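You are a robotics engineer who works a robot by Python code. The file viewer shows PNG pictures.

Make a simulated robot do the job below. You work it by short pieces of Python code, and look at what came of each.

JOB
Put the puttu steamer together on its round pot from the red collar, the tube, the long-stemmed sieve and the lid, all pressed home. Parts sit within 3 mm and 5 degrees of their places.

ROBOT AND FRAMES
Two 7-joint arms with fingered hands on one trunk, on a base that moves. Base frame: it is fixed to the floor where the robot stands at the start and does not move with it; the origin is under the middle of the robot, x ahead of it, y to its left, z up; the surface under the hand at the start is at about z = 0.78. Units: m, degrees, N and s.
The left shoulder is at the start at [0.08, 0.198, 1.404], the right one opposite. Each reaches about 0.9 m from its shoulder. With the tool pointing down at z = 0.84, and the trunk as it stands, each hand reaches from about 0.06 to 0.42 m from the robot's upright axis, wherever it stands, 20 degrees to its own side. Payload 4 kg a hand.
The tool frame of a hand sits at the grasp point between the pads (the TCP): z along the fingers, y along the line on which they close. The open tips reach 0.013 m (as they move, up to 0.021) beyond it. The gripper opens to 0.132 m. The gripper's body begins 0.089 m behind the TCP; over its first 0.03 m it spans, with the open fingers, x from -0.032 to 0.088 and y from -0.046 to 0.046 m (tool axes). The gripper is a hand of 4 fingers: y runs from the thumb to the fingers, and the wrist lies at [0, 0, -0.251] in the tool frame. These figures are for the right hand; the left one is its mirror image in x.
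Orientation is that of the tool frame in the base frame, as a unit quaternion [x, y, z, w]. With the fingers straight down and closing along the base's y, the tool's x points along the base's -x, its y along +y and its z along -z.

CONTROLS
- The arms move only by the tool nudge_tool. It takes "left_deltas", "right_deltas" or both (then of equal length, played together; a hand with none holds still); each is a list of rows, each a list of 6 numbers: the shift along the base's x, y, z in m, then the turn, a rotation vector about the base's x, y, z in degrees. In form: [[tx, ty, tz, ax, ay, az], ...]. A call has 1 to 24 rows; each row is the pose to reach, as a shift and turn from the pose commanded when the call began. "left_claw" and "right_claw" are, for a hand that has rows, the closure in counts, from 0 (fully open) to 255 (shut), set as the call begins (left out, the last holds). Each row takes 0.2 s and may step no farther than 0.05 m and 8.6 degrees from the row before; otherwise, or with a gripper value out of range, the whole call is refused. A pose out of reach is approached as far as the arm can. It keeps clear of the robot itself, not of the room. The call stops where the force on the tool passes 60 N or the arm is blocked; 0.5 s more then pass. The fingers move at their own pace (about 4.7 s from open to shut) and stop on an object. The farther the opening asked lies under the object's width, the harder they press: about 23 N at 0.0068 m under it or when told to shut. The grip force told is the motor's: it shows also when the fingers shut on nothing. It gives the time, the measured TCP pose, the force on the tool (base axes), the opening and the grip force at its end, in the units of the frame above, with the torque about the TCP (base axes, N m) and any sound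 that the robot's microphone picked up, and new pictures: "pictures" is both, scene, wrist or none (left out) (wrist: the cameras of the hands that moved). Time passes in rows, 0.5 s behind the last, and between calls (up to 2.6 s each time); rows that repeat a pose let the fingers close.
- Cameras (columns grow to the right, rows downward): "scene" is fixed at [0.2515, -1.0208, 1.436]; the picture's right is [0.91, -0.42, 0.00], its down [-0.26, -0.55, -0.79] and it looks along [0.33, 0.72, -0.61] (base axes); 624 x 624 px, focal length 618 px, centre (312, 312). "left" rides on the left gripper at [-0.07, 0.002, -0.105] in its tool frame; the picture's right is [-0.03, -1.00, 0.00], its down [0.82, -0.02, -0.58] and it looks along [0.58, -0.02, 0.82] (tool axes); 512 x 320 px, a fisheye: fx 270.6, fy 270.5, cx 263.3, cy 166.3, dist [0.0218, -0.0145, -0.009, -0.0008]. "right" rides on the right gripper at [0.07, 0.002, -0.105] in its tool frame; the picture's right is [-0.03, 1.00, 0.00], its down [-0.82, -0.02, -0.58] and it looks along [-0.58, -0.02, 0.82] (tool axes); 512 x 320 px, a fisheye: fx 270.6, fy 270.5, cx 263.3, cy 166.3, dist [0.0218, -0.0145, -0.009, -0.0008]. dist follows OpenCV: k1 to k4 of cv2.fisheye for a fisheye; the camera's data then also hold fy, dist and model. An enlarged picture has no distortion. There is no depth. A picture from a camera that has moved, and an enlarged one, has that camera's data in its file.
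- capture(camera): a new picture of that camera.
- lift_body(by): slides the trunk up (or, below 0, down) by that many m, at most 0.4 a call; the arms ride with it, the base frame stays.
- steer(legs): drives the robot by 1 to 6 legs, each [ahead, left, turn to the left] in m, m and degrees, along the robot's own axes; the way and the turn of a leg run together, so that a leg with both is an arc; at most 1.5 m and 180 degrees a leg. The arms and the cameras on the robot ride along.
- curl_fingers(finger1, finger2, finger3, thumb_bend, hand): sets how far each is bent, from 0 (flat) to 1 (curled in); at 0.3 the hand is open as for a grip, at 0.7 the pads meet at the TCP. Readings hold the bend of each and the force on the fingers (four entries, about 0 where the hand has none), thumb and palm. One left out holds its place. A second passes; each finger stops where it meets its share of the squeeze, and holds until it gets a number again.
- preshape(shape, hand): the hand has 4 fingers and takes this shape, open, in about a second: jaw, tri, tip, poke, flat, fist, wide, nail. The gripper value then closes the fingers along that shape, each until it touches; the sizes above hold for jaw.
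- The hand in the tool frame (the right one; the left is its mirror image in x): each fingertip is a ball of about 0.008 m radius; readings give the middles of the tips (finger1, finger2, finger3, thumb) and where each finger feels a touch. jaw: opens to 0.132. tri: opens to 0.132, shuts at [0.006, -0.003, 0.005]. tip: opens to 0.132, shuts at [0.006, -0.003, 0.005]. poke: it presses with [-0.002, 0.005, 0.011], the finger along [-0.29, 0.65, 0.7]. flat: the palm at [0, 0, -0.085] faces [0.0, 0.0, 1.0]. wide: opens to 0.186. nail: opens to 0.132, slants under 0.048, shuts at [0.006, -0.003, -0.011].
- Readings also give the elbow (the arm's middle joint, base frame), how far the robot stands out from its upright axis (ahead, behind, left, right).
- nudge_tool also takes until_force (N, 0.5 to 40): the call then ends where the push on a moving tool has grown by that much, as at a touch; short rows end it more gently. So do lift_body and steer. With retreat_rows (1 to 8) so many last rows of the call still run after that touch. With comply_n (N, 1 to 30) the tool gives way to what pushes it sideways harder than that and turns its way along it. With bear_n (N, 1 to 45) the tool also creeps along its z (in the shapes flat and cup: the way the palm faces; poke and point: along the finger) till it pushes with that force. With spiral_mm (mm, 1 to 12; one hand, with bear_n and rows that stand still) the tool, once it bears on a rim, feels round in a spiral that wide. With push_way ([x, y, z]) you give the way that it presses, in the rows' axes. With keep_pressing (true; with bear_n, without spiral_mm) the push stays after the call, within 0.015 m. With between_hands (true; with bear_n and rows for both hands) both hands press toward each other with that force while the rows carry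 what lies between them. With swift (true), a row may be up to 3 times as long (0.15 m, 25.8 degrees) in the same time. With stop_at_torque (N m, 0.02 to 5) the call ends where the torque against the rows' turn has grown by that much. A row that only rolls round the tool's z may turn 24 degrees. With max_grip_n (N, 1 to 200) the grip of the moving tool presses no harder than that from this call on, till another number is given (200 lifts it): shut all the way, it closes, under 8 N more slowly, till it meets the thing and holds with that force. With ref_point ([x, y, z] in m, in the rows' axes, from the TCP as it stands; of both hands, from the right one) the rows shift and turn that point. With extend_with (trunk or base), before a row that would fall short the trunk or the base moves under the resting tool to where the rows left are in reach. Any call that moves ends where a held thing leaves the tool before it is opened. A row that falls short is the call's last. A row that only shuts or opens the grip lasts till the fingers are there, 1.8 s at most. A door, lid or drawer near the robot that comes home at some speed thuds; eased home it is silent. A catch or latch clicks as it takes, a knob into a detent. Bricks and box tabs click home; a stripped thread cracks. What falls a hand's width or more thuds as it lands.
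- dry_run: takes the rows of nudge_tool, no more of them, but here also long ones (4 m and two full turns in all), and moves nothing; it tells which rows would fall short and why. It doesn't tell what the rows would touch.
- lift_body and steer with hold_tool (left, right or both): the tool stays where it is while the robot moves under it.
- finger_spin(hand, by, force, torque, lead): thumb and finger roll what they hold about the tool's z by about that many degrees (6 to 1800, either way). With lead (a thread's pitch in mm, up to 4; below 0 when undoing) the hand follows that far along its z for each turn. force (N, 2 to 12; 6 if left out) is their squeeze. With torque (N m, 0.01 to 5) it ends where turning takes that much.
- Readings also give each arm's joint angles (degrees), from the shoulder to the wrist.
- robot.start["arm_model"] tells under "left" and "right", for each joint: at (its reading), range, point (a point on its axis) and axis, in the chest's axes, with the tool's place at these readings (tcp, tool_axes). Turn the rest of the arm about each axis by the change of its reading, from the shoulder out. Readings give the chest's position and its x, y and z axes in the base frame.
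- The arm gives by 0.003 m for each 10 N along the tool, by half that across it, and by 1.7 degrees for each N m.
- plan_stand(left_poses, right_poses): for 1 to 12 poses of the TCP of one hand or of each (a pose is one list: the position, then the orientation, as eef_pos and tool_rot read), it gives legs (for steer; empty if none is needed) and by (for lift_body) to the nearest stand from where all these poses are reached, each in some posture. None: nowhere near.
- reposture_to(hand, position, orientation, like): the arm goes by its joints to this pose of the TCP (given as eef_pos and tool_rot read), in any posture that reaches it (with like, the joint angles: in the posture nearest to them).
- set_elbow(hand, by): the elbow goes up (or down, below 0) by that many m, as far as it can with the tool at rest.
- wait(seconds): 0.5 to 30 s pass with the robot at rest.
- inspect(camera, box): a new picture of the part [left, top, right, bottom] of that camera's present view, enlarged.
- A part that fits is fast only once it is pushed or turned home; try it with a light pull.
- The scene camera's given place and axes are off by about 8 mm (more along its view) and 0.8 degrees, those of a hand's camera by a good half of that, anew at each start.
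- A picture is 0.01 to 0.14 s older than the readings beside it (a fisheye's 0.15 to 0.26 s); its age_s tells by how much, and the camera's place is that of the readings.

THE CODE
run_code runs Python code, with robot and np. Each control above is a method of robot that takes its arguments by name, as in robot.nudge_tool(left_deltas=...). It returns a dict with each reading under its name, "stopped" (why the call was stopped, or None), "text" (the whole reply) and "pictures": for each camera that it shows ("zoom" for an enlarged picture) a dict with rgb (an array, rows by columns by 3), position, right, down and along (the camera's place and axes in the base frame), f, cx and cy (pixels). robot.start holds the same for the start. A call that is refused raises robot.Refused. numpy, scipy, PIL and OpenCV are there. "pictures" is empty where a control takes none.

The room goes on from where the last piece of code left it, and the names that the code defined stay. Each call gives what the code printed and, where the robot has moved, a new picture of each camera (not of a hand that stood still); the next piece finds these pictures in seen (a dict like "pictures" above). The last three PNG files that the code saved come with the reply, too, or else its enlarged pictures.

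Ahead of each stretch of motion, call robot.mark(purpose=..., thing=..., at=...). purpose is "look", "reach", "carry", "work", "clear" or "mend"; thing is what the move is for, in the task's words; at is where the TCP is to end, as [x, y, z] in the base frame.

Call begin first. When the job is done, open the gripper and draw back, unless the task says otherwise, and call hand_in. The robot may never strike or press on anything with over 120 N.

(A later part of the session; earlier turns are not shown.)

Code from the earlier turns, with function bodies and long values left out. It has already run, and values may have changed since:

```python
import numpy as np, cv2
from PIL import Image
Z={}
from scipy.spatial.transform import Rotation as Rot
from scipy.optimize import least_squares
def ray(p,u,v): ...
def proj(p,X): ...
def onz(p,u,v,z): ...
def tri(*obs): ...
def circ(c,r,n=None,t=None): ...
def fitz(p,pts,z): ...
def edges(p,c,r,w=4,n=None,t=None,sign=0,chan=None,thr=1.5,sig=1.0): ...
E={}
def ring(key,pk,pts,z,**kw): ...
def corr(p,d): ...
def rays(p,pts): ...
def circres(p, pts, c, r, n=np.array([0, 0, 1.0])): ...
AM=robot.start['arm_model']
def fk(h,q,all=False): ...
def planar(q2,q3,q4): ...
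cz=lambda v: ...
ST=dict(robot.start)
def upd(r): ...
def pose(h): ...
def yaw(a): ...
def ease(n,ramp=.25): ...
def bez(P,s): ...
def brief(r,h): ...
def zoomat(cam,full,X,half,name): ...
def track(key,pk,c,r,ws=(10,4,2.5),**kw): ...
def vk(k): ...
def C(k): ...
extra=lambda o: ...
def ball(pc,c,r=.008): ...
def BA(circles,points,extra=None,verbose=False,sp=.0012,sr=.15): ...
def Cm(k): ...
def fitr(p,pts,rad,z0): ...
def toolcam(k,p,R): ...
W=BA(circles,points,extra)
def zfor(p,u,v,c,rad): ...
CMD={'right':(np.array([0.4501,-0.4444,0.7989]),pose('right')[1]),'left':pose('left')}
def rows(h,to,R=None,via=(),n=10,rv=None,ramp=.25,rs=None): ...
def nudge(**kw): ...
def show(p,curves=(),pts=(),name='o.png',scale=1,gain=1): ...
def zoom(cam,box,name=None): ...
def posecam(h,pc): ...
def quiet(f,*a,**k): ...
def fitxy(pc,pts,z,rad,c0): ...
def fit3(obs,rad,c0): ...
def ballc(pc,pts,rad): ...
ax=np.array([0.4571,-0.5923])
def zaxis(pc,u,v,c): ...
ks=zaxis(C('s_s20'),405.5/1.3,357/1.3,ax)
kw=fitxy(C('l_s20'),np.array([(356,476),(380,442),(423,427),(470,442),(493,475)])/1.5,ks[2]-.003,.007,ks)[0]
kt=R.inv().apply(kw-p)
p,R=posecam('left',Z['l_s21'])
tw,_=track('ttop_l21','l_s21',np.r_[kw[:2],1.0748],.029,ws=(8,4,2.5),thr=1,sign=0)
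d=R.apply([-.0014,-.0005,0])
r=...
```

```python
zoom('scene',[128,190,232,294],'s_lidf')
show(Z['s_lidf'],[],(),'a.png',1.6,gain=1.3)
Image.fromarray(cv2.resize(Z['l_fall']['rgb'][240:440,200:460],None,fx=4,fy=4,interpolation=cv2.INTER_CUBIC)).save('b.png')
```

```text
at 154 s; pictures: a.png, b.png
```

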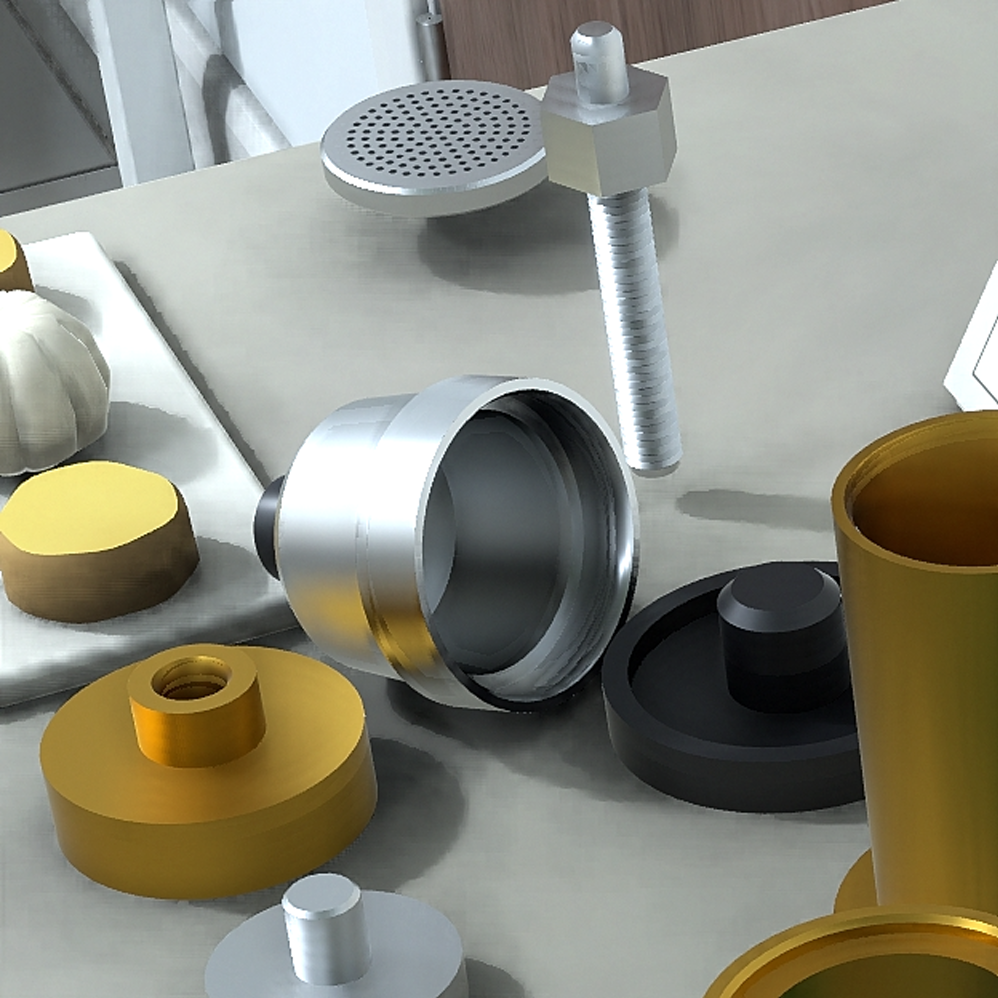

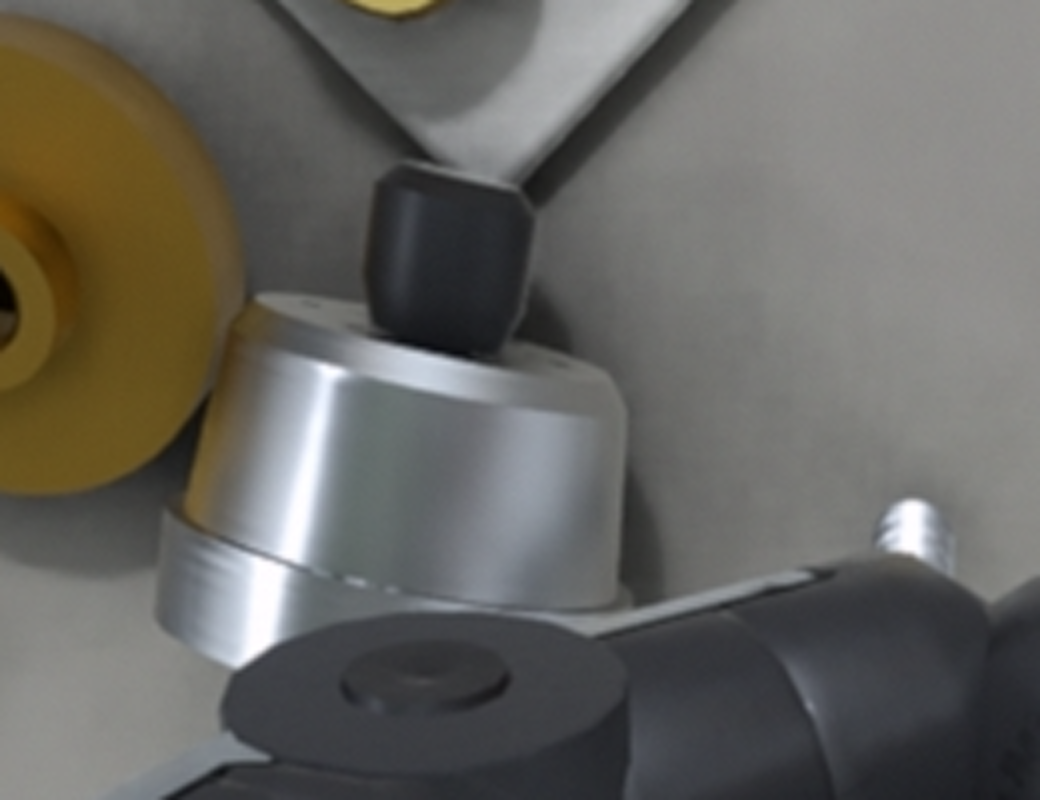

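```python
# profile from the upright views
pc=C('l_lid4');lc=W['lidtop'][:3]
def rz(pc,pts,r0,z0,c):
    o=least_squares(lambda x:circres(pc,np.array(pts,float),np.r_[c[:2],x[1]],x[0]),[r0,z0],x_scale=.01);return o.x,round(np.median(abs(o.fun))*1e3,2)
for nm,pts,r0,z0 in (('top',E['lidtop_l2'][1]*1.5,.024,.824),('body top',[(85,470),(110,365),(215,267),(372,225),(530,270),(632,365),(657,460)],.027,.821),
   ('body foot',[(97,310),(130,215),(240,118),(372,91),(510,122),(610,215),(643,310)],.03,.797),('skirt top',[(74,320),(110,205),(230,97),(372,66),(520,100),(630,205),(666,325)],.033,.795),
   ('skirt foot',[(160,115),(260,42),(372,21),(490,45),(590,125)],.033,.78),('knob',[(237,640),(280,566),(372,540),(465,568),(507,645),(372,744)],.01,.84)):
    print(nm,rz(pc,np.array(pts)/1.5,r0,z0,lc))
mouth=np.array([(415,545),(425,475),(460,408),(528,378),(590,405),(625,460),(640,545),(628,620),(520,711),(470,695),(430,635)])/1.6
def axv(az,el): return np.array([np.cos(az)*np.cos(el),np.sin(az)*np.cos(el),np.sin(el)])
lf=lambda u,v:(u/4+200,v/4+240)
def f(x):
    n=axv(x[3],x[4]);c=x[:3]
    return np.r_[circres(C('s_lidf'),mouth,c,.0328,n)/.0003,(c[2]-.7805-.0328*np.cos(x[4])+min(0,.014*np.sin(x[4])))/.001,(proj(C('l_fall'),c+.064*n)[0]-lf(458,172))/4]
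o=least_squares(f,[.45,-.03,.814,np.radians(135),-.1],x_scale=[.01,.01,.01,.1,.1]);print(o.x[:3],np.degrees(o.x[3:]),o.fun.round(1))
LC,LN=o.x[:3],axv(*o.x[3:]);print('knob middle',LC+.055*LN)
LPROF=[(0,.0328),(.014,.0328),(.017,.030),(.040,.0268),(.043,.0238),(.044,.008),(.052,.0102),(.061,.0102),(.064,.007)]
lidc=lambda c,n:[circ(c+h*n,r_,n) for h,r_ in LPROF]
show(C('s_lidf'),lidc(LC,LN),(),'a.png',1.5);show(C('l_fall'),lidc(LC,LN),(),'b.png',2)
```

```text
top (array([0.0238, 0.824 ]), np.float64(0.2))
body top (array([0.0267, 0.8201]), np.float64(0.51))
body foot (array([0.0299, 0.795 ]), np.float64(0.55))
skirt top (array([0.0322, 0.7951]), np.float64(0.86))
skirt foot (array([0.0319, 0.7786]), np.float64(0.79))
knob (array([0.0109, 0.8417]), np.float64(0.59))
[ 0.4483 -0.0255  0.8142] [128.5538 -12.9983] [-0.7 -0.3  0.6 -1.2 -0.5 -0.1  0.2  0.4 -1.7  1.   0.  -1.4 -0.8  1. ]
knob middle [0.4149 0.0164 0.8019]
at 154 s; pictures: a.png, b.png
```

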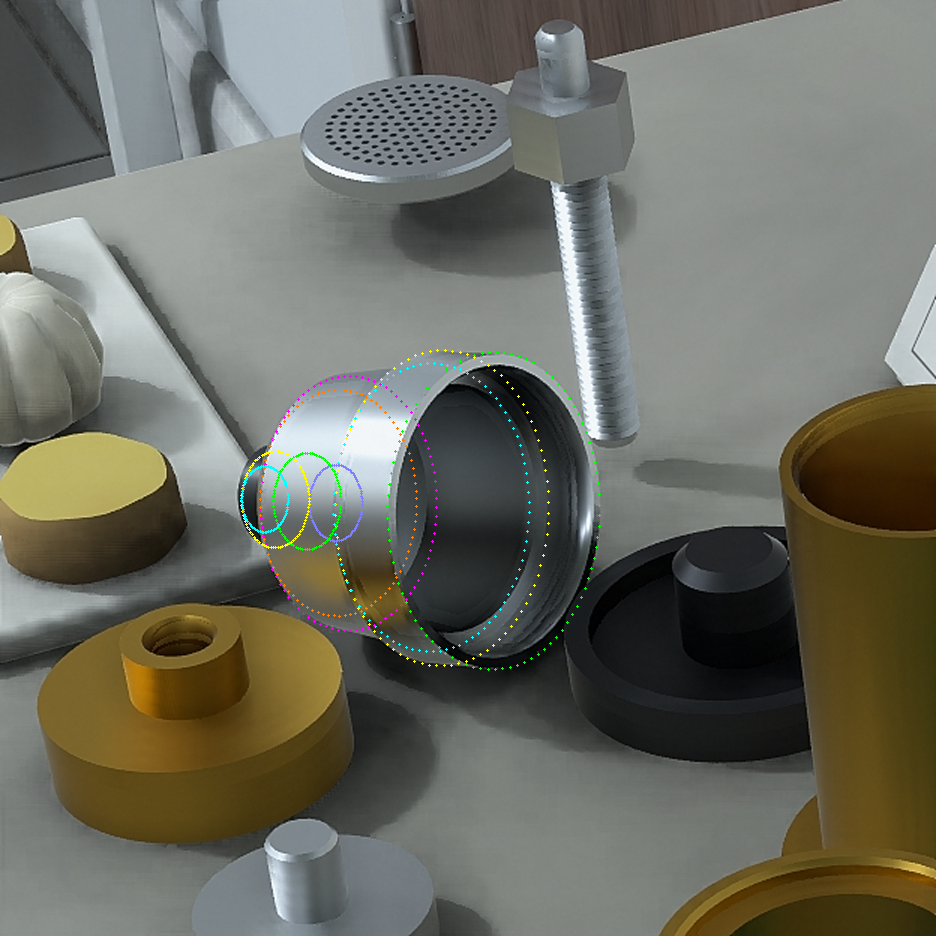

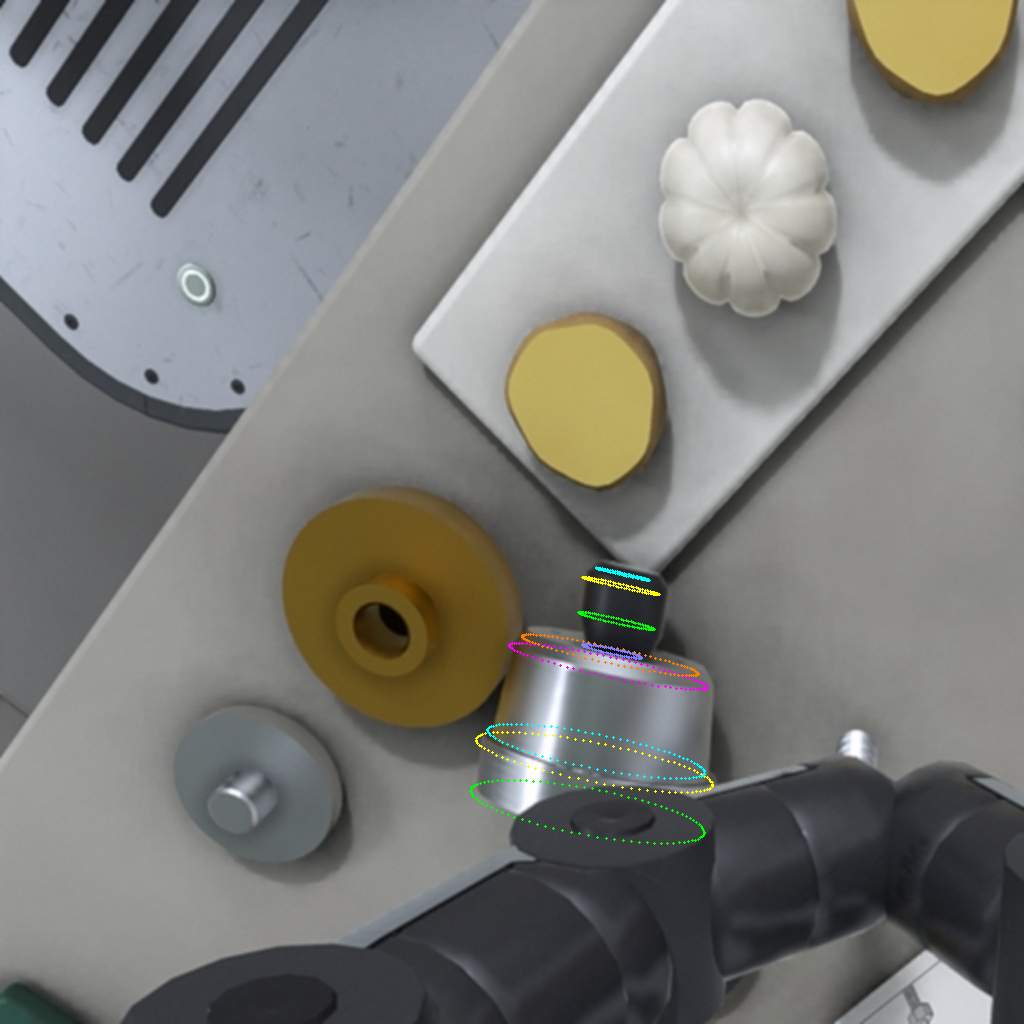

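```python
for nm,(u,v),z in (('potato',(585,403),.80),('garlic',(742,205),.815),('brass',(395,615),.797),('plate c',(650,575),.786),('plate c2',(415,345),.786)): print(nm,onz(C('l_fall'),u/2,v/2,z))
print(tri((C('l_fall'),585/2,403/2),(C('s_lidf'),88/1.6,507/1.6)),tri((C('l_fall'),742/2,205/2),(C('s_fall'),141,185)),tri((C('l_4'),330,34),(C('s_lidf'),438/1.6,135/1.6)))
def pickR(beta,camknob=True,az=128.5):
    u=axv(np.radians(az),0);b=np.radians(beta)
    z=-u*np.sin(b)-np.array([0,0,np.cos(b)]);e=u*np.cos(b)-np.array([0,0,np.sin(b)])
    x=-e if camknob else e
    return Rot.from_matrix(np.stack([x,np.cross(z,x),z],1))
def placeR(head,elev,camtop=True):
    z=axv(np.radians(head),np.radians(elev));up=axv(np.radians(head),np.radians(elev+90))
    x=-up if camtop else up
    return Rot.from_matrix(np.stack([x,np.cross(z,x),z],1))
def chest(): return np.array(ST['chest position']),np.array(ST['chest axes']).T
def ik(h,p,R,q0,w=.02):
    cp,cR=chest();pl=cR.T@(np.array(p)-cp);Rl=cR.T@R.as_matrix();rg=np.array(AM[h]['range']);q0=np.clip(q0,rg[:,0]+1.1,rg[:,1]-1.1)
    def f(q):
        P,Rt=fk(h,q);return np.r_[(P-pl)*1000,np.degrees(Rot.from_matrix(Rt@Rl.T).as_rotvec())*3,w*(q-q0)]
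    o=least_squares(f,q0,bounds=(rg[:,0]+1,rg[:,1]-1),max_nfev=60);return o.x,np.linalg.norm(o.fun[:6])
KN=LC+.055*LN
def path(beta,camknob,head,N=10):
    R0=pickR(beta,camknob);off=np.array([.018 if camknob else -.018,0,.005]);out=[]
    out.append((KN+[0,0,.13]-R0.apply(off),R0));out.append((KN-R0.apply(off),R0));out.append((KN+[0,0,.15]-R0.apply(off),R0))
    K1=np.array([0.455,-0.5945,1.165])
    for s in np.arange(1,N+1)/N:
        R=placeR(128.5+(head-128.5)*s,-90-beta+103*s,camknob)
        k=bez([KN+[0,0,.15],[0.47,-0.15,1.17],K1],np.array([s]))[0];out.append((k-R.apply(off),R))
    return out
def torows(h,poses):
    p,R=pose(h);return [[*(a-p),*np.degrees((b*R.inv()).as_rotvec())] for a,b in poses]
from scipy.spatial.transform import Slerp
for camknob,beta,head in ((True,25,-50),(True,25,-90),(True,25,270),(True,13,-50),(False,13,-50),(False,13,-30)):
    ps=path(beta,camknob,head);p,R=pose('left')
    pre=[(p+[0,0,.04],R)]+[(p+(ps[0][0]-p)*s+[0,0,.04],yaw(135+s*(0 if camknob else 173))) for s in (.33,.66)]
    q=np.array(ST['left_joint angles'],float);log=[]
    for a,b in pre+ps:
        q,e=ik('left',a,b,q);log.append((q.round().astype(int).tolist(),round(e,1)))
    print(camknob,beta,head);print(log[4:5]+log[5::2]);print(robot.dry_run(left_deltas=torows('left',pre+ps))['text'].split('\n')[0][:300])
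```

```text
potato [0.3747 0.0448 0.8   ]
garlic [0.3699 0.1037 0.815 ]
brass [ 0.3781 -0.0342  0.797 ]
plate c [0.4151 0.025  0.786 ]
plate c2 [0.3383 0.0173 0.786 ]
(array([0.3752, 0.0453, 0.8023]), [0.0004, 0.0004]) (array([0.3718, 0.1038, 0.8181]), [0.0018, 0.0018]) (array([0.4783, 0.1695, 0.8009]), [0.0019, 0.0019])
True 25 -50
[([86, -18, -2, 102, 163, 116, -67], np.float64(0.4)), ([86, -39, 35, 109, 138, 155, -86], np.float64(0.0)), ([34, -62, 68, 111, 111, 163, -83], np.float64(0.0)), ([-21, -65, 85, 102, 88, 163, -76], np.float64(19.9)), ([-55, -49, 94, 77, 64, 163, -89], np.float64(1.5)), ([-69, -34, 72, 83, 87, 117, -74], np.float64(0.0)), ([-62, -30, 57, 86, 121, 54, -62], np.float64(0.0))]
left hand would fall short: row 4, 5, 6, 7, 8, 9, 10, 11, 12, 16 (row 4: the arm would meet the robot's body; short by 0.197 m and 21.0 degrees; another posture of the arm reaches the last pose; with extend_with the robot looks for a place from which the rows are in reach)
True 25 -90
[([86, -18, -2, 102, 163, 116, -67], np.float64(0.4)), ([86, -39, 35, 109, 138, 155, -86], np.float64(0.0)), ([33, -63, 71, 109, 111, 163, -91], np.float64(0.0)), ([-22, -65, 83, 105, 88, 163, -91], np.float64(8.7)), ([-54, -53, 81, 100, 88, 142, -93], np.float64(0.0)), ([-54, -43, 59, 111, 131, 88, -94], np.float64(0.0)), ([-48, 11, -12, 135, 163, 77, -120], np.float64(61.6))]
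left hand would fall short: row 4, 5, 6, 7, 8, 9, 14, 15, 16 (row 4: the arm would meet the robot's body; short by 0.197 m and 21.0 degrees; another posture of the arm reaches the last pose; with extend_with the robot looks for a place from which the rows are in reach)
True 25 270
[([86, -18, -2, 102, 163, 116, -67], np.float64(0.4)), ([86, -39, 35, 109, 138, 155, -86], np.float64(0.0)), ([29, -56, 50, 128, 109, 163, -15], np.float64(0.0)), ([-3, -65, 94, 86, 116, 163, 49], np.float64(55.7)), ([-6, -46, 94, 69, 149, 163, 100], np.float64(44.4)), ([-16, 24, -10, 129, 163, 163, 154], np.float64(28.1)), ([-30, 35, -12, 121, 163, 143, 171], np.float64(126.5))]
left hand would fall short: row 4, 5, 6, 7, 8, 9, 10, 11, 12, 13, 14, 15, 16 (row 4: the arm would meet the robot's body; short by 0.197 m and 21.0 degrees; another posture of the arm reaches the last pose; with extend_with the robot looks for a place from which the rows are in reach)
True 13 -50
[([73, -46, 45, 78, 163, 98, -48], np.float64(0.0)), ([73, -64, 68, 93, 148, 126, -58], np.float64(0.0)), ([18, -65, 70, 111, 102, 158, -68], np.float64(0.0)), ([-33, -65, 86, 97, 75, 163, -71], np.float64(24.8)), ([-63, -50, 94, 71, 57, 158, -80], np.float64(0.0)), ([-74, -40, 75, 77, 79, 107, -58], np.float64(0.0)), ([-63, -35, 59, 78, 98, 40, -31], np.float64(0.0))]
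left hand would fall short: row 4, 5, 6, 7, 8, 9, 10, 11, 12, 16 (row 4: the arm would meet the robot's body; short by 0.19 m and 12.0 degrees; another posture of the arm reaches the last pose; with extend_with the robot looks for a place from which the rows are in reach)
False 13 -50
[([73, -36, 25, 93, 160, 104, 130], np.float64(0.0)), ([73, -52, 51, 105, 142, 136, 117], np.float64(0.0)), ([18, -65, 71, 111, 102, 158, 112], np.float64(0.0)), ([-33, -65, 86, 97, 75, 163, 109], np.float64(24.7)), ([-63, -50, 94, 71, 57, 158, 100], np.float64(0.0)), ([-74, -40, 75, 77, 79, 107, 122], np.float64(0.0)), ([-63, -35, 59, 78, 98, 40, 149], np.float64(0.0))]
left hand would fall short: row 4, 5, 6, 7, 8, 9, 10, 11, 12 (row 4: the arm would meet the robot's body; short by 0.198 m and 50.0 degrees; another posture of the arm reaches the last pose; with extend_with the robot looks for a place from which the rows are in reach)
False 13 -30
[([73, -36, 25, 93, 160, 104, 130], np.float64(0.0)), ([73, -52, 51, 105, 142, 136, 117], np.float64(0.0)), ([18, -65, 71, 110, 101, 160, 114], np.float64(0.0)), ([-31, -65, 90, 91, 76, 163, 116], np.float64(32.8)), ([-61, -46, 94, 65, 52, 163, 103], np.float64(17.7)), ([-75, -26, 77, 59, 63, 127, 119], np.float64(0.0)), ([-73, -23, 63, 59, 74, 74, 149], np.float64(0.0))]
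left hand would fall short: row 4, 5, 6, 7, 8, 9, 10, 11, 12, 13 (row 4: the arm would meet the robot's body; short by 0.198 m and 50.0 degrees; another posture of the arm reaches the last pose; with extend_with the robot looks for a place from which the rows are in reach)
at 154 s; pictures: scene
```

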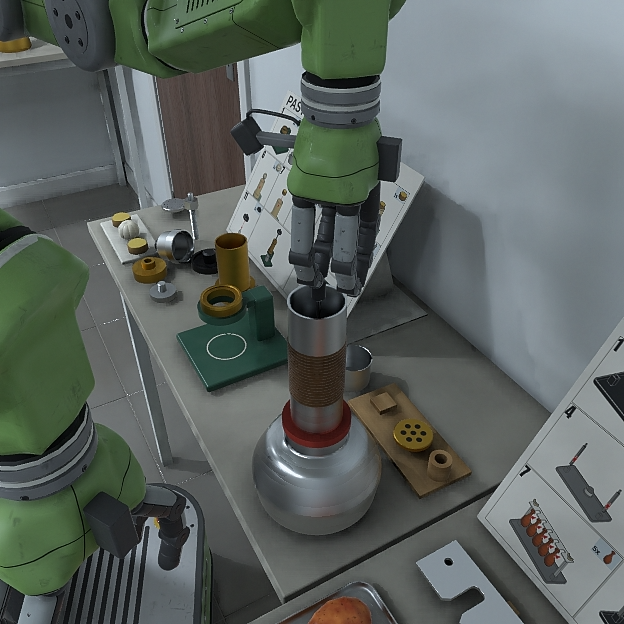

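```python
print('behind: wall',onz(C('l_base'),50,352,0),'cabinet',onz(C('l_base'),400,328,0),onz(C('l_base'),510,326,0))
def path(beta,camknob,head,N=10,mid=(0.52,-0.2,1.17)):
    R0=pickR(beta,camknob);off=np.array([.018 if camknob else -.018,0,.005]);out=[]
    out.append((KN+[0,0,.13]-R0.apply(off),R0));out.append((KN-R0.apply(off),R0));out.append((KN+[0,0,.17]-R0.apply(off),R0))
    K1=np.array([0.455,-0.5945,1.17])
    for s in np.arange(1,N+1)/N:
        R=placeR(128.5+(head-128.5)*s,-90-beta+103*s,camknob)
        k=bez([KN+[0,0,.17],mid,K1],np.array([s]))[0];out.append((k-R.apply(off),R))
    out.append((out[-1][0]-[0,0,.06],R))
    return out
for db in ([-.15,-.02,0],[-.20,-.03,0],[-.17,-.08,0]):
  for camknob,beta,head in ((True,20,-10),(True,20,10),(True,20,-30),(False,13,-10)):
    ps=[(a-db,b) for a,b in path(beta,camknob,head)];p,R=pose('left')
    pre=[(p+[0,0,.04],R)]+[(p+(ps[0][0]-p)*s+[0,0,.04],yaw(135+s*(0 if camknob else 173))) for s in (.33,.66)]
    q=np.array(ST['left_joint angles'],float);log=[]
    for a,b in pre+ps:
        q,e=ik('left',a,b,q);log.append((q.round().astype(int).tolist(),round(float(e),1)))
    print(db,camknob,beta,head,log[4],log[10],log[-2]);print('   ',robot.dry_run(left_deltas=torows('left',pre+ps))['text'].split('\n')[0][:200])
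```

```text
behind: wall [-1.2471  0.6579  0.    ] cabinet [-1.0887 -0.4416  0.    ] [-1.069  -0.7737  0.    ]
[-0.15, -0.02, 0] True 20 -10 ([57, 5, -11, 94, 163, 108, -35], 9.3) ([-20, -18, 90, 43, 78, 156, -74], 0.0) ([-57, -4, 59, 46, 79, 81, -37], 0.0)
    left hand would fall short: row 4, 5 (row 4: the arm would meet the robot's body; short by 0.234 m and 20.0 degrees; another posture of the arm reaches the last pose; with extend_with the robot looks 
[-0.15, -0.02, 0] True 20 10 ([57, 5, -11, 94, 163, 108, -35], 9.3) ([-19, -13, 93, 31, 74, 161, -69], 0.0) ([-59, 22, 47, 21, 63, 107, -35], 0.0)
    left hand would fall short: row 4, 5 (row 4: the arm would meet the robot's body; short by 0.234 m and 20.0 degrees; another posture of the arm reaches the last pose; with extend_with the robot looks 
[-0.15, -0.02, 0] True 20 -30 ([57, 5, -11, 94, 163, 108, -35], 9.3) ([-20, -21, 87, 54, 83, 150, -80], 0.0) ([-50, -18, 57, 68, 105, 53, -46], 0.0)
    left hand would fall short: row 4, 5 (row 4: the arm would meet the robot's body; short by 0.234 m and 20.0 degrees; another posture of the arm reaches the last pose; with extend_with the robot looks 
[-0.15, -0.02, 0] False 13 -10 ([54, -15, 27, 73, 162, 101, 151], 0.0) ([-23, -18, 92, 38, 75, 151, 112], 0.0) ([-58, -5, 61, 39, 70, 79, 153], 0.0)
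    every row is in reach
[-0.2, -0.03, 0] True 20 -10 ([53, 13, -12, 85, 163, 105, -30], 13.4) ([-15, -5, 77, 45, 81, 152, -76], 0.0) ([-51, 0, 50, 53, 85, 74, -39], 0.0)
    left hand would fall short: row 4, 5 (row 4: the arm would meet the robot's body; short by 0.248 m and 21.0 degrees; another posture of the arm reaches the last pose; with extend_with the robot looks 
[-0.2, -0.03, 0] True 20 10 ([53, 13, -12, 85, 163, 105, -30], 13.4) ([-14, 0, 79, 34, 77, 157, -70], 0.0) ([-54, 24, 41, 28, 66, 100, -35], 0.0)
    left hand would fall short: row 4, 5 (row 4: the arm would meet the robot's body; short by 0.248 m and 21.0 degrees; another posture of the arm reaches the last pose; with extend_with the robot looks 
[-0.2, -0.03, 0] True 20 -30 ([53, 13, -12, 85, 163, 105, -30], 13.4) ([-15, -8, 74, 55, 86, 147, -82], 0.0) ([-42, -12, 48, 72, 114, 47, -52], 0.0)
    left hand would fall short: row 4, 5 (row 4: the arm would meet the robot's body; short by 0.248 m and 21.0 degrees; another posture of the arm reaches the last pose; with extend_with the robot looks 
[-0.2, -0.03, 0] False 13 -10 ([51, -5, 24, 64, 163, 99, 155], 0.0) ([-18, -8, 85, 33, 83, 142, 116], 0.0) ([-51, -3, 59, 38, 73, 71, 155], 0.0)
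    every row is in reach
[-0.17, -0.08, 0] True 20 -10 ([62, 14, -12, 83, 163, 107, -40], 9.1) ([-11, -20, 84, 55, 80, 153, -82], 0.0) ([-52, -15, 57, 63, 84, 77, -43], 0.0)
    left hand would fall short: row 3, 5 (row 3: the arm would meet the robot's body; short by 0.026 m and 0.0 degrees; another posture of the arm reaches the last pose; with extend_with the robot looks f
[-0.17, -0.08, 0] True 20 10 ([62, 14, -12, 83, 163, 107, -40], 9.1) ([-11, -16, 89, 43, 76, 158, -76], 0.0) ([-56, 5, 56, 36, 65, 104, -40], 0.0)
    left hand would fall short: row 3, 5 (row 3: the arm would meet the robot's body; short by 0.026 m and 0.0 degrees; another posture of the arm reaches the last pose; with extend_with the robot looks f
[-0.17, -0.08, 0] True 20 -30 ([62, 14, -12, 83, 163, 107, -40], 9.1) ([-11, -22, 80, 65, 86, 148, -87], 0.0) ([-43, -24, 51, 84, 115, 49, -55], 0.0)
    left hand would fall short: row 3, 5 (row 3: the arm would meet the robot's body; short by 0.026 m and 0.0 degrees; another posture of the arm reaches the last pose; with extend_with the robot looks f
[-0.17, -0.08, 0] False 13 -10 ([60, -4, 25, 62, 162, 101, 146], 0.0) ([-15, -25, 93, 45, 83, 142, 112], 0.0) ([-53, -20, 67, 49, 73, 73, 152], 0.0)
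    every row is in reach
at 154 s; pictures: scene
```

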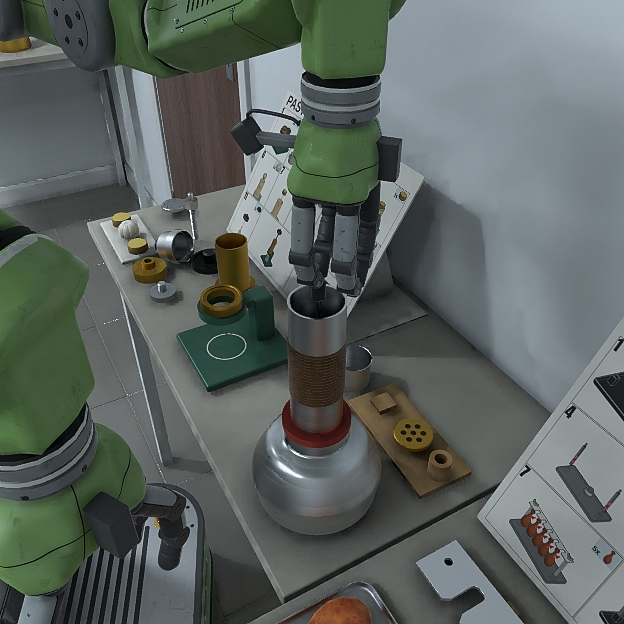

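```python
robot.mark(purpose='clear',thing='sieve',at=[0.467,-0.608,1.14])
r=nudge(left_deltas=[[0,0,float(z),0,0,0] for z in 0.046*ease(6,.5)])
if r['left_eef_pos'][2]>1.125:
    robot.mark(purpose='mend',thing='lid',at=[0.405,0.030,0.804])
    a,l=Rot.from_euler('z',18.9,degrees=True).apply([-.17,-.04,0])[:2]
    r=upd(robot.steer(legs=[[round(a,3),round(l,3),0]]));brief(r,'left');CMD['left']=pose('left');CMD['right']=pose('right')
    RP=pickR(10,False);OFF=np.array([-.018,0,.005])
    rv=np.degrees((RP*CMD['left'][1].inv()).as_rotvec());print(rv)
    LR=rows('left',KN+[0,0,.125]-RP.apply(OFF),None,via=[[0.36,-0.35,1.13],[0.43,-0.12,1.0]],n=24,rv=rv,ramp=.14)
    t=robot.dry_run(left_deltas=LR)['text'];print(t)
    if 'every row is in reach' in t and rv[2]>0: r=nudge(left_deltas=LR,left_claw=192)
```

```text
t 156.0 stopped None
  eef_pos [0.4677, -0.6077, 1.1406]
  tool_rot [0.923, -0.384, 0.0, 0.0]
  wrist_force [0.0, 0.0, 0.5]
  wrist_torque [-0.01, 0.02, 0.02]
  finger_gap 0.0002
  finger_force 2.7
  finger forces [0.1, 0.0, 0.0, 0.0, 0.0, 0.1]
  fingertips [[-0.0184, 0.0057, 0.0052], [0.0181, 0.0057, 0.0067], [0.0179, -0.0062, 0.0058], [-0.0178, -0.007, 0.0055]]
  joint angles [-48.0, 32.0, 51.3, 29.8, 119.3, 148.6, 51.2]
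  tool z [ 0. -0. -1.] trunk [-0.843, -0.003] base [0.1106, -0.2529, -18.9]
  cmd [ 0.4669 -0.6082  1.1405] mean None
[]
t 158.0 stopped None
  eef_pos [0.2981, -0.6464, 1.1426]
  tool_rot [0.923, -0.384, 0.001, 0.0]
  wrist_force [0.0, 0.6, 0.8]
  wrist_torque [0.02, 0.03, 0.01]
  finger_gap 0.0015
  finger_force 2.4
  finger forces [0.1, 0.0, 0.0, 0.0, 0.0, 0.1]
  fingertips [[-0.0184, 0.0057, 0.0052], [0.0183, 0.0061, 0.0051], [0.0181, -0.0061, 0.0056], [-0.0176, -0.008, 0.0041]]
  joint angles [-48.0, 32.0, 51.3, 29.8, 119.3, 148.6, 51.2]
  tool z [ 0.0018 -0.0008 -1.    ] trunk [-0.842, -0.002] base [-0.0582, -0.2913, -19.1]
[-10.2349  11.403  173.0293]
max step 0.0352 8.42
every row is in reach
left fingertips at the last pose, as now bent (base frame): [[0.42, 0.021, 0.928], [0.399, 0.049, 0.922], [0.39, 0.041, 0.922], [0.41, 0.013, 0.929]]
t 163.7 stopped None
  eef_pos [0.4049, 0.0313, 0.9287]
  tool_rot [0.432, 0.898, -0.035, 0.079]
  wrist_force [-0.8, 0.9, 0.1]
  wrist_torque [0.02, -0.01, 0.01]
  finger_gap 0.0331
  finger_force 0.0
  finger forces [0.0, 0.0, 0.0, 0.0, 0.0, 0.0]
  fingertips [[-0.0184, 0.0244, 0.0054], [0.0189, 0.0252, 0.0053], [0.0173, -0.0246, 0.0052], [-0.0179, -0.0237, 0.0052]]
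  joint angles [52.7, -19.6, 45.3, 78.4, 144.0, 128.8, 141.0]
  tool z [ 0.1116 -0.1311 -0.9851] trunk [-0.842, -0.002] base [-0.0581, -0.2912, -19.1]
  cmd [0.4033 0.031  0.9287] mean None
[]
at 164 s; pictures: scene, right, left
```

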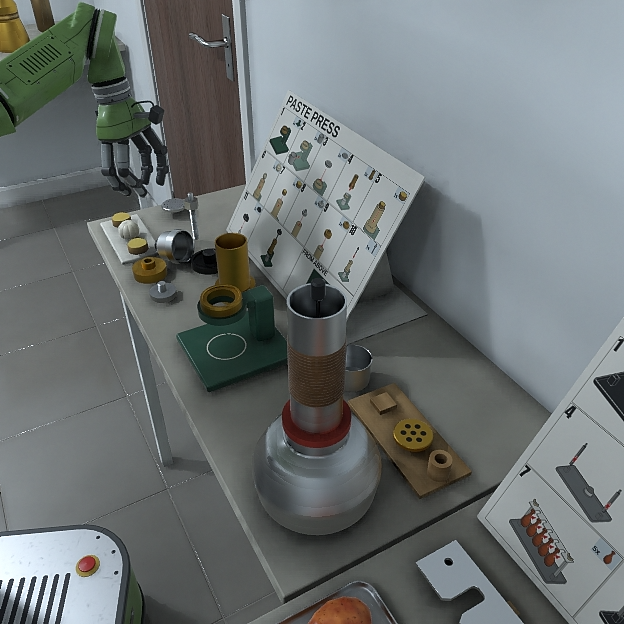

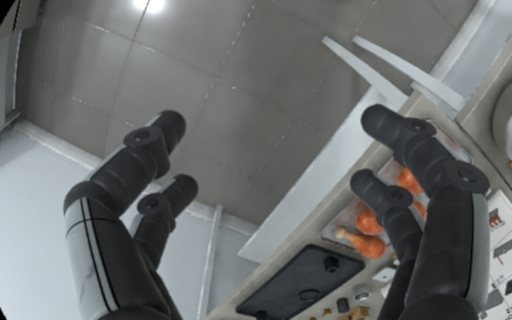

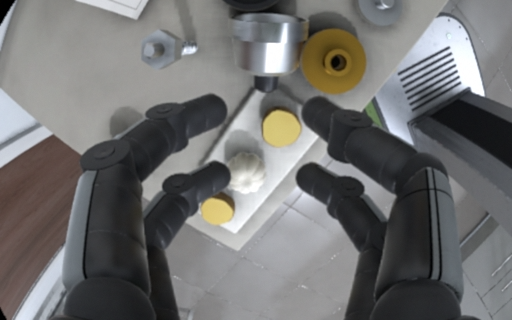

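```python
Z['l_8']=seen['left']
zoom('left',[218,2,328,112],'l_f2')
LPROF=[(0,.0322),(.016,.0322),(.0165,.030),(.041,.0267),(.0445,.0238),(.045,.0085),(.054,.0109),(.062,.0109),(.065,.008)]
show(C('l_f2'),[],(),'a.png',2);show(C('l_f2'),lidc(LC,LN),(),'b.png',1.5)
print('boss',tri((C('l_8'),338,63),(C('s_lidf'),193/1.6,678/1.6),(C('l_fall'),381/2,626/2)),'potato',tri((C('l_8'),282,128.5),(C('s_lidf'),88/1.6,507/1.6)),'bolt',onz(C('l_8'),149,50,.886))
for z in (.79,.795,.80): print(fitz(C('s_lidf'),np.array([(40,755),(90,812),(200,826),(320,785),(366,712),(320,660),(90,685)])/1.6,z))
```

```text
boss (array([ 0.379, -0.035,  0.808]), [0.0011, 0.0004, 0.0013]) potato (array([0.3759, 0.0428, 0.8036]), [0.0005, 0.0005]) bolt [0.4902 0.038  0.886 ]
(array([ 0.3803, -0.0263,  0.79  ]), np.float64(0.03109280612314383), np.float64(0.0001107497181361862))
(array([ 0.3794, -0.034 ,  0.795 ]), np.float64(0.030851317751645353), np.float64(0.00011053021466074855))
(array([ 0.3784, -0.0418,  0.8   ]), np.float64(0.03060983060202444), np.float64(0.00011030627986026789))
at 164 s; pictures: a.png, b.png
```

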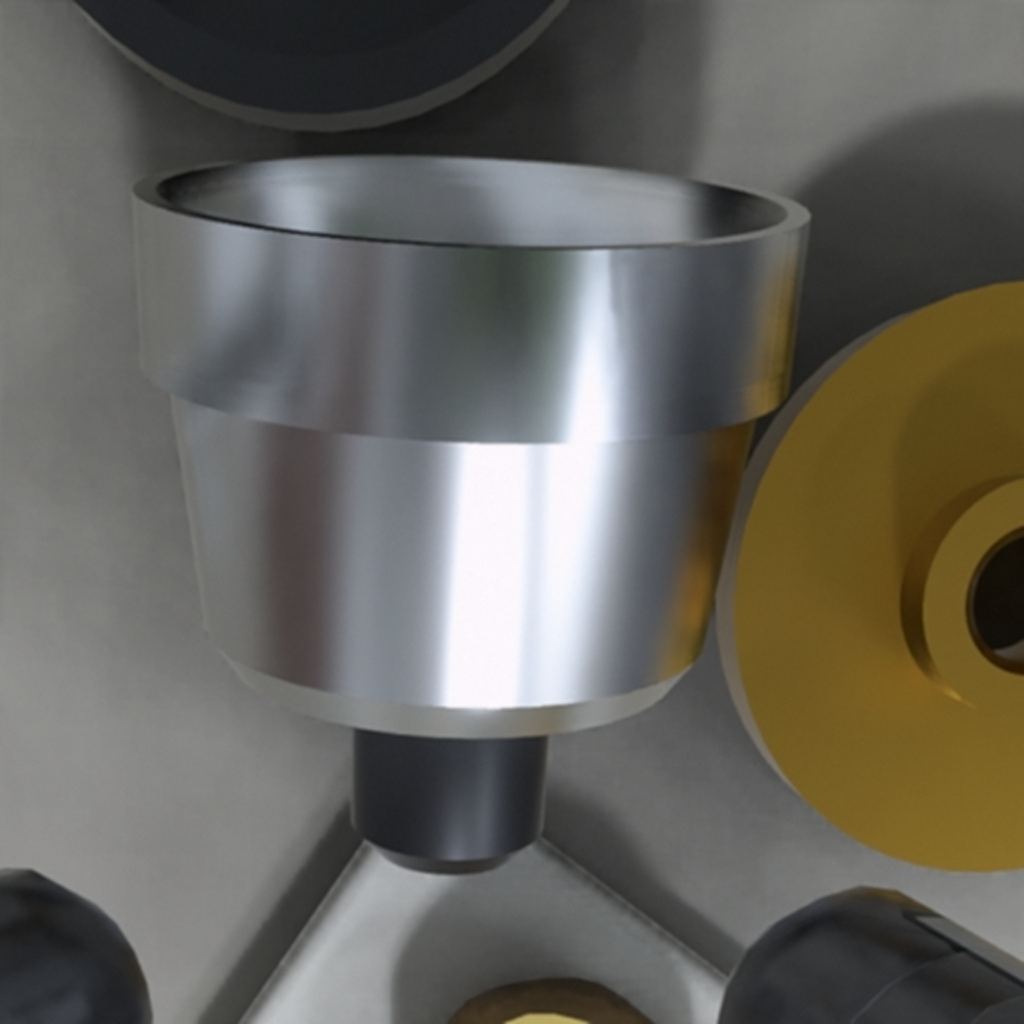

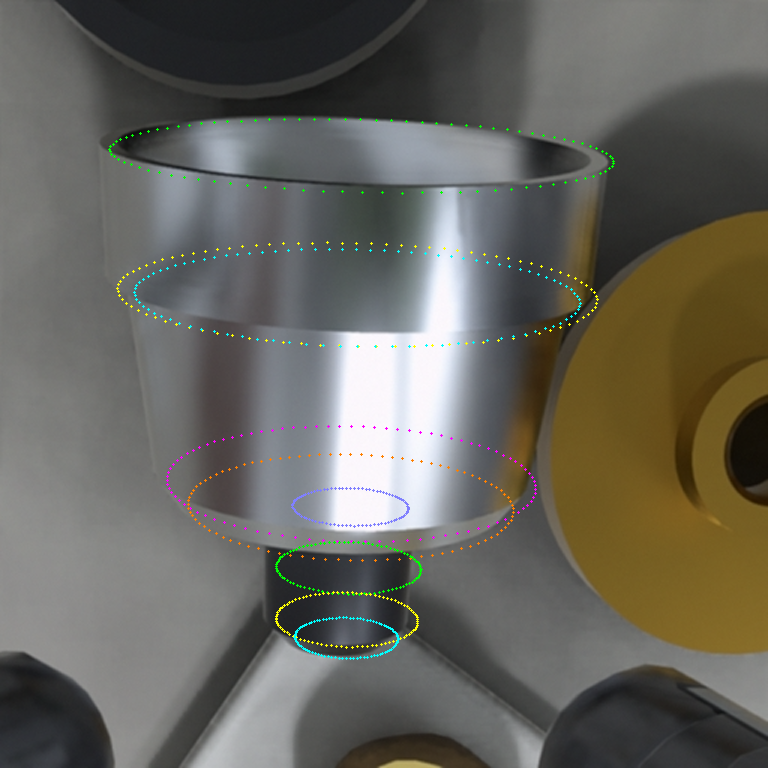

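```python
from scipy.spatial import cKDTree
def pixres(pc,pts,c,r_,n):
    P=proj(pc,circ(c,r_,n,np.linspace(0,2*np.pi,721)));pts=np.array(pts,float);i=np.clip(cKDTree(P[:-1]).query(pts)[1],0,719)
    t=P[i+1]-P[i];t/=np.linalg.norm(t,axis=1)[:,None];d=pts-P[i];return d[:,0]*t[:,1]-d[:,1]*t[:,0]
m2=np.array([(134,192),(200,167),(400,155),(620,168),(760,191),(811,218),(760,240),(560,250),(360,240),(200,219)])/2
sk2=np.array([(170,392),(300,429),(500,443),(680,434),(770,412)])/2
bt2=np.array([(230,657),(330,692),(480,707),(620,697),(685,672)])/2
kn2=np.array([(352,822),(375,845),(450,860),(520,849),(543,828)])/2
def f(x):
    n=axv(x[3],x[4]);c=x[:3];pc=C('l_f2')
    return np.r_[pixres(pc,m2,c,.0323,n),pixres(pc,sk2,c+x[5]*n,.0323,n),pixres(pc,bt2,c+x[6]*n,.0267,n),pixres(pc,kn2,c+x[7]*n,.011,n),(c[2]-.8145)/.002]
o=least_squares(f,[*LC,np.radians(128),np.radians(-12),.015,.04,.062],x_scale=[.01,.01,.01,.1,.1,.01,.01,.01]);print(o.x[:3],np.degrees(o.x[3:5]),o.x[5:],o.fun.round(1))
LC,LN=o.x[:3],axv(*o.x[3:5]);KN=LC+.0555*LN;print('pinch at',KN)
print('wall thickness ratio',(790-157)/(811-134)*.0323)
RP=pickR(10,False,az=np.degrees(o.x[3]));tg=KN-RP.apply(OFF);print(tg)
robot.mark(purpose='mend',thing='lid',at=tg.round(4).tolist())
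r=upd(robot.curl_fingers(finger2=0.22,finger3=0.22,hand='left'));brief(r,'left');print(r['left_bend'])
CMD['left']=(0.5*(CMD['left'][0]+posecam('left',Z['l_f2'])[0]),CMD['left'][1])
LR=rows('left',tg+[0,0,.03],RP,n=8,ramp=.45);t=robot.dry_run(left_deltas=LR)['text'];print(t)
T=np.array(r['left_fingertips'])
if 'every row is in reach' in t and T[1,1]>.07 and T[2,1]<-.07: r=nudge(left_deltas=LR);print(r['left_bend'])
```

```text
[ 0.4491 -0.0251  0.8152] [127.7345 -12.507 ] [0.0149 0.0399 0.0616] [ 0.2 -0.8  0.6  0.3 -0.  -0.2  0.7 -0.1 -0.5  0.1 -0.2  1.  -0.4 -0.5  0.1  0.2 -0.6 -0.8  0.7  0.7 -0.1  0.2  0.2 -0.4 -0.3  0.4]
pinch at [0.416  0.0177 0.8032]
wall thickness ratio 0.030200738552437226
[0.4046 0.0324 0.805 ]
t 165.0 stopped None
  eef_pos [0.4049, 0.0313, 0.9288]
  tool_rot [0.432, 0.898, -0.035, 0.079]
  wrist_force [0.1, 0.9, -0.4]
  wrist_torque [0.0, 0.01, -0.01]
  finger_gap 0.0338
  finger_force 0.0
  finger forces [0.0, 0.0, 0.0, 0.0, 0.1, 0.0]
  fingertips [[-0.0184, 0.0244, 0.0054], [0.0178, 0.0652, 0.0052], [0.0184, -0.0655, 0.005], [-0.0179, -0.0237, 0.0052]]
  joint angles [52.7, -19.6, 45.3, 78.4, 144.0, 128.8, 141.0]
  tool z [ 0.1116 -0.1311 -0.9851] trunk [-0.842, -0.002] base [-0.0581, -0.2912, -19.1]
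[0.6, 0.36, 0.36, 0.6]
max step 0.0202 0.17
every row is in reach
left fingertips at the last pose, as now bent (base frame): [[0.436, 0.033, 0.834], [0.446, 0.086, 0.828], [0.344, 0.006, 0.828], [0.398, 0.004, 0.834]]
at 165 s; pictures: scene
```

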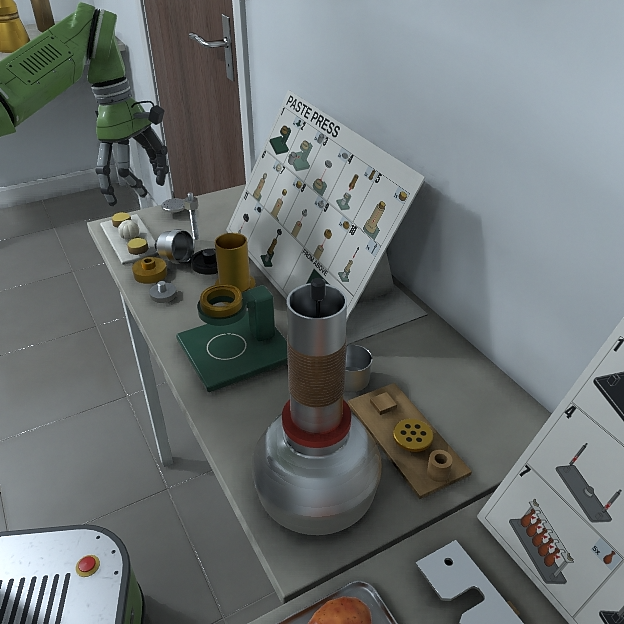

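```python
r=nudge(left_deltas=LR);print(r['left_bend'])
zoom('left',[165,0,365,180],'l_f3');show(C('l_f3'),lidc(LC,LN),(),'b.png',2);print(posecam('left',Z['l_f3'])[0])
```

```text
t 167.0 stopped None
  eef_pos [0.4043, 0.0329, 0.8363]
  tool_rot [0.437, 0.895, -0.038, 0.077]
  wrist_force [0.4, -0.6, -0.3]
  wrist_torque [0.03, 0.02, 0.01]
  finger_gap 0.0334
  finger_force 0.0
  finger forces [0.0, 0.1, 0.0, 0.0, 0.1, 0.1]
  fingertips [[-0.0184, 0.0244, 0.0054], [0.0182, 0.0829, 0.0005], [0.0181, -0.0822, 0.0007], [-0.0179, -0.0237, 0.0052]]
  joint angles [52.9, -12.5, 31.2, 71.5, 155.2, 108.6, 149.3]
  tool z [ 0.1047 -0.1354 -0.9852] trunk [-0.842, -0.002] base [-0.0581, -0.2912, -19.1]
  cmd [0.4046 0.0324 0.835 ] mean None
[]
[0.6, 0.22, 0.22, 0.6]
[0.4041 0.0329 0.8361]
at 167 s; pictures: scene, left, b.png
```

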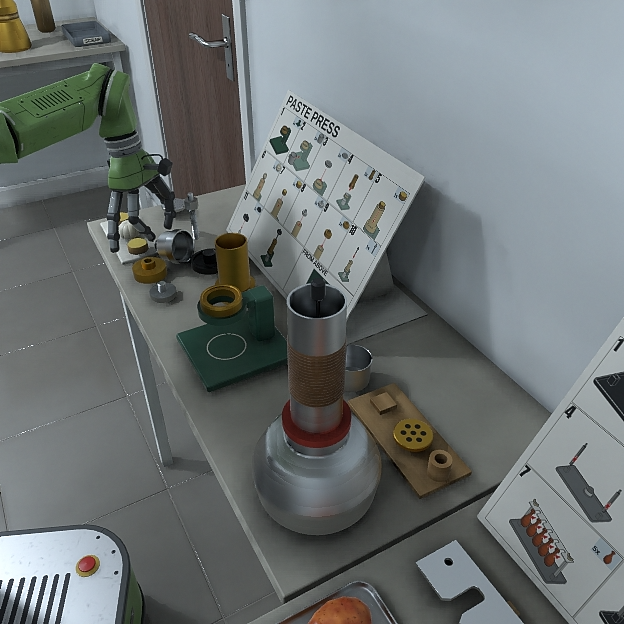

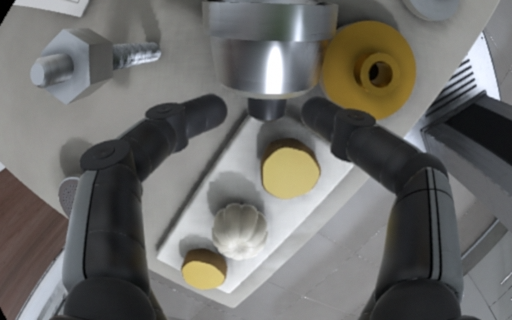

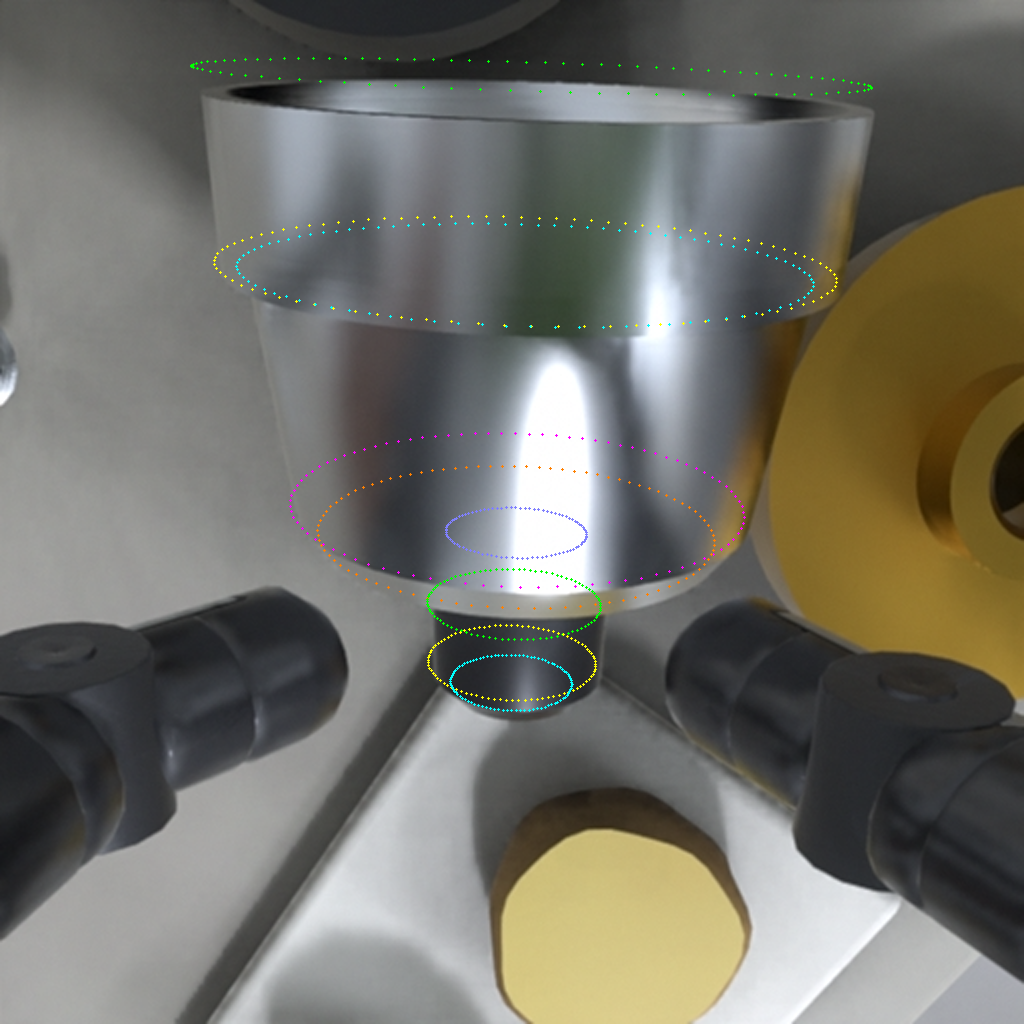

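```python
LPROF=[(0,.0323),(.0149,.0323),(.0155,.030),(.0399,.0267),(.0432,.0238),(.0436,.0085),(.053,.011),(.0616,.011),(.0646,.008)]
def lidfit(pc,obs,c0,n0):
    n0=np.array(n0,float);a=np.cross(n0,[.3,.5,.8]);a/=np.linalg.norm(a);b=np.cross(n0,a)
    def nn(x): v=n0+x[3]*a+x[4]*b;return v/np.linalg.norm(v)
    o=least_squares(lambda x:np.concatenate([pixres(pc,pts,x[:3]+h*nn(x),r_,nn(x)) for pts,h,r_ in obs]),[*c0,0,0],x_scale=[.01,.01,.01,.1,.1]);print('px res',o.fun.round(1));return o.x[:3],nn(o.x)
c,n=lidfit(C('l_f3'),[(np.array([(255,302),(370,324),(540,336),(700,332),(800,319)])/2,.0149,.0323),(np.array([(310,541),(400,578),(520,595),(640,588),(725,560)])/2,.0399,.0267),
  (np.array([(435,682),(470,703),(518,710),(570,704),(602,685)])/2,.0616,.011),(np.array([(201,95),(360,116),(560,123),(760,124),(874,114),(400,79),(660,87)])/2,0,.0323)],LC,LN)
p,R=posecam('left',Z['l_f3']);print(c,n,'pinch',c+.055*n,'tool',R.inv().apply(c+.055*n-p),R.inv().apply(n))
```

```text
px res [ 1.2 -0.4 -0.9 -0.6  0.9  1.1 -0.8 -0.2  0.3  0.7  0.8 -0.6 -1.2 -0.7  1.  -0.   0.5 -0.2  0.   0.2  0.4 -0.2]
[ 0.4475 -0.024   0.815 ] [-0.6005  0.7695 -0.2174] pinch [0.4145 0.0183 0.803 ] tool [-0.0119 -0.0008  0.0357] [0.9989 0.002  0.0459]
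at 167 s; pictures: none, as the robot has not moved
```

```python
LC,LN=c,n;KN=LC+.0555*LN;tg=KN-R.apply(OFF);d=tg-p;print(tg,d)
LR=[[*(d*s+LN*.0015*np.sin(np.pi*s)),0,0,0] for s in ease(8,.35)]
r=nudge(left_deltas=LR,until_force=3);print(r.get('left_touch'))
zoom('left',[145,0,385,200],'l_f4');show(C('l_f4'),lidc(LC,LN),(),'b.png',2);print(posecam('left',Z['l_f4'])[0])
zoom('scene',[105,185,209,289],'s_f4');show(C('s_f4'),[],(),'a.png',1.3)
```

```text
[0.4027 0.0333 0.8047] [-0.0014  0.0005 -0.0314]
t 169.0 stopped None
  eef_pos [0.403, 0.0334, 0.8061]
  tool_rot [0.437, 0.895, -0.038, 0.077]
  wrist_force [0.4, -0.3, -0.3]
  wrist_torque [-0.03, 0.02, 0.03]
  finger_gap 0.0334
  finger_force 0.1
  finger forces [0.0, 0.0, 0.1, 0.1, 0.0, 0.0]
  fingertips [[-0.0184, 0.0244, 0.0054], [0.0182, 0.0829, 0.0005], [0.0181, -0.0822, 0.0007], [-0.0179, -0.0237, 0.0052]]
  joint angles [53.0, -9.7, 26.7, 67.8, 158.6, 101.5, 151.6]
  tool z [ 0.1047 -0.1354 -0.9852] trunk [-0.842, -0.002] base [-0.0581, -0.2912, -19.1]
  cmd [0.4032 0.0329 0.8036] mean None
[]
None
[0.4042 0.0317 0.804 ]
at 169 s; pictures: scene, left, b.png, a.png
```

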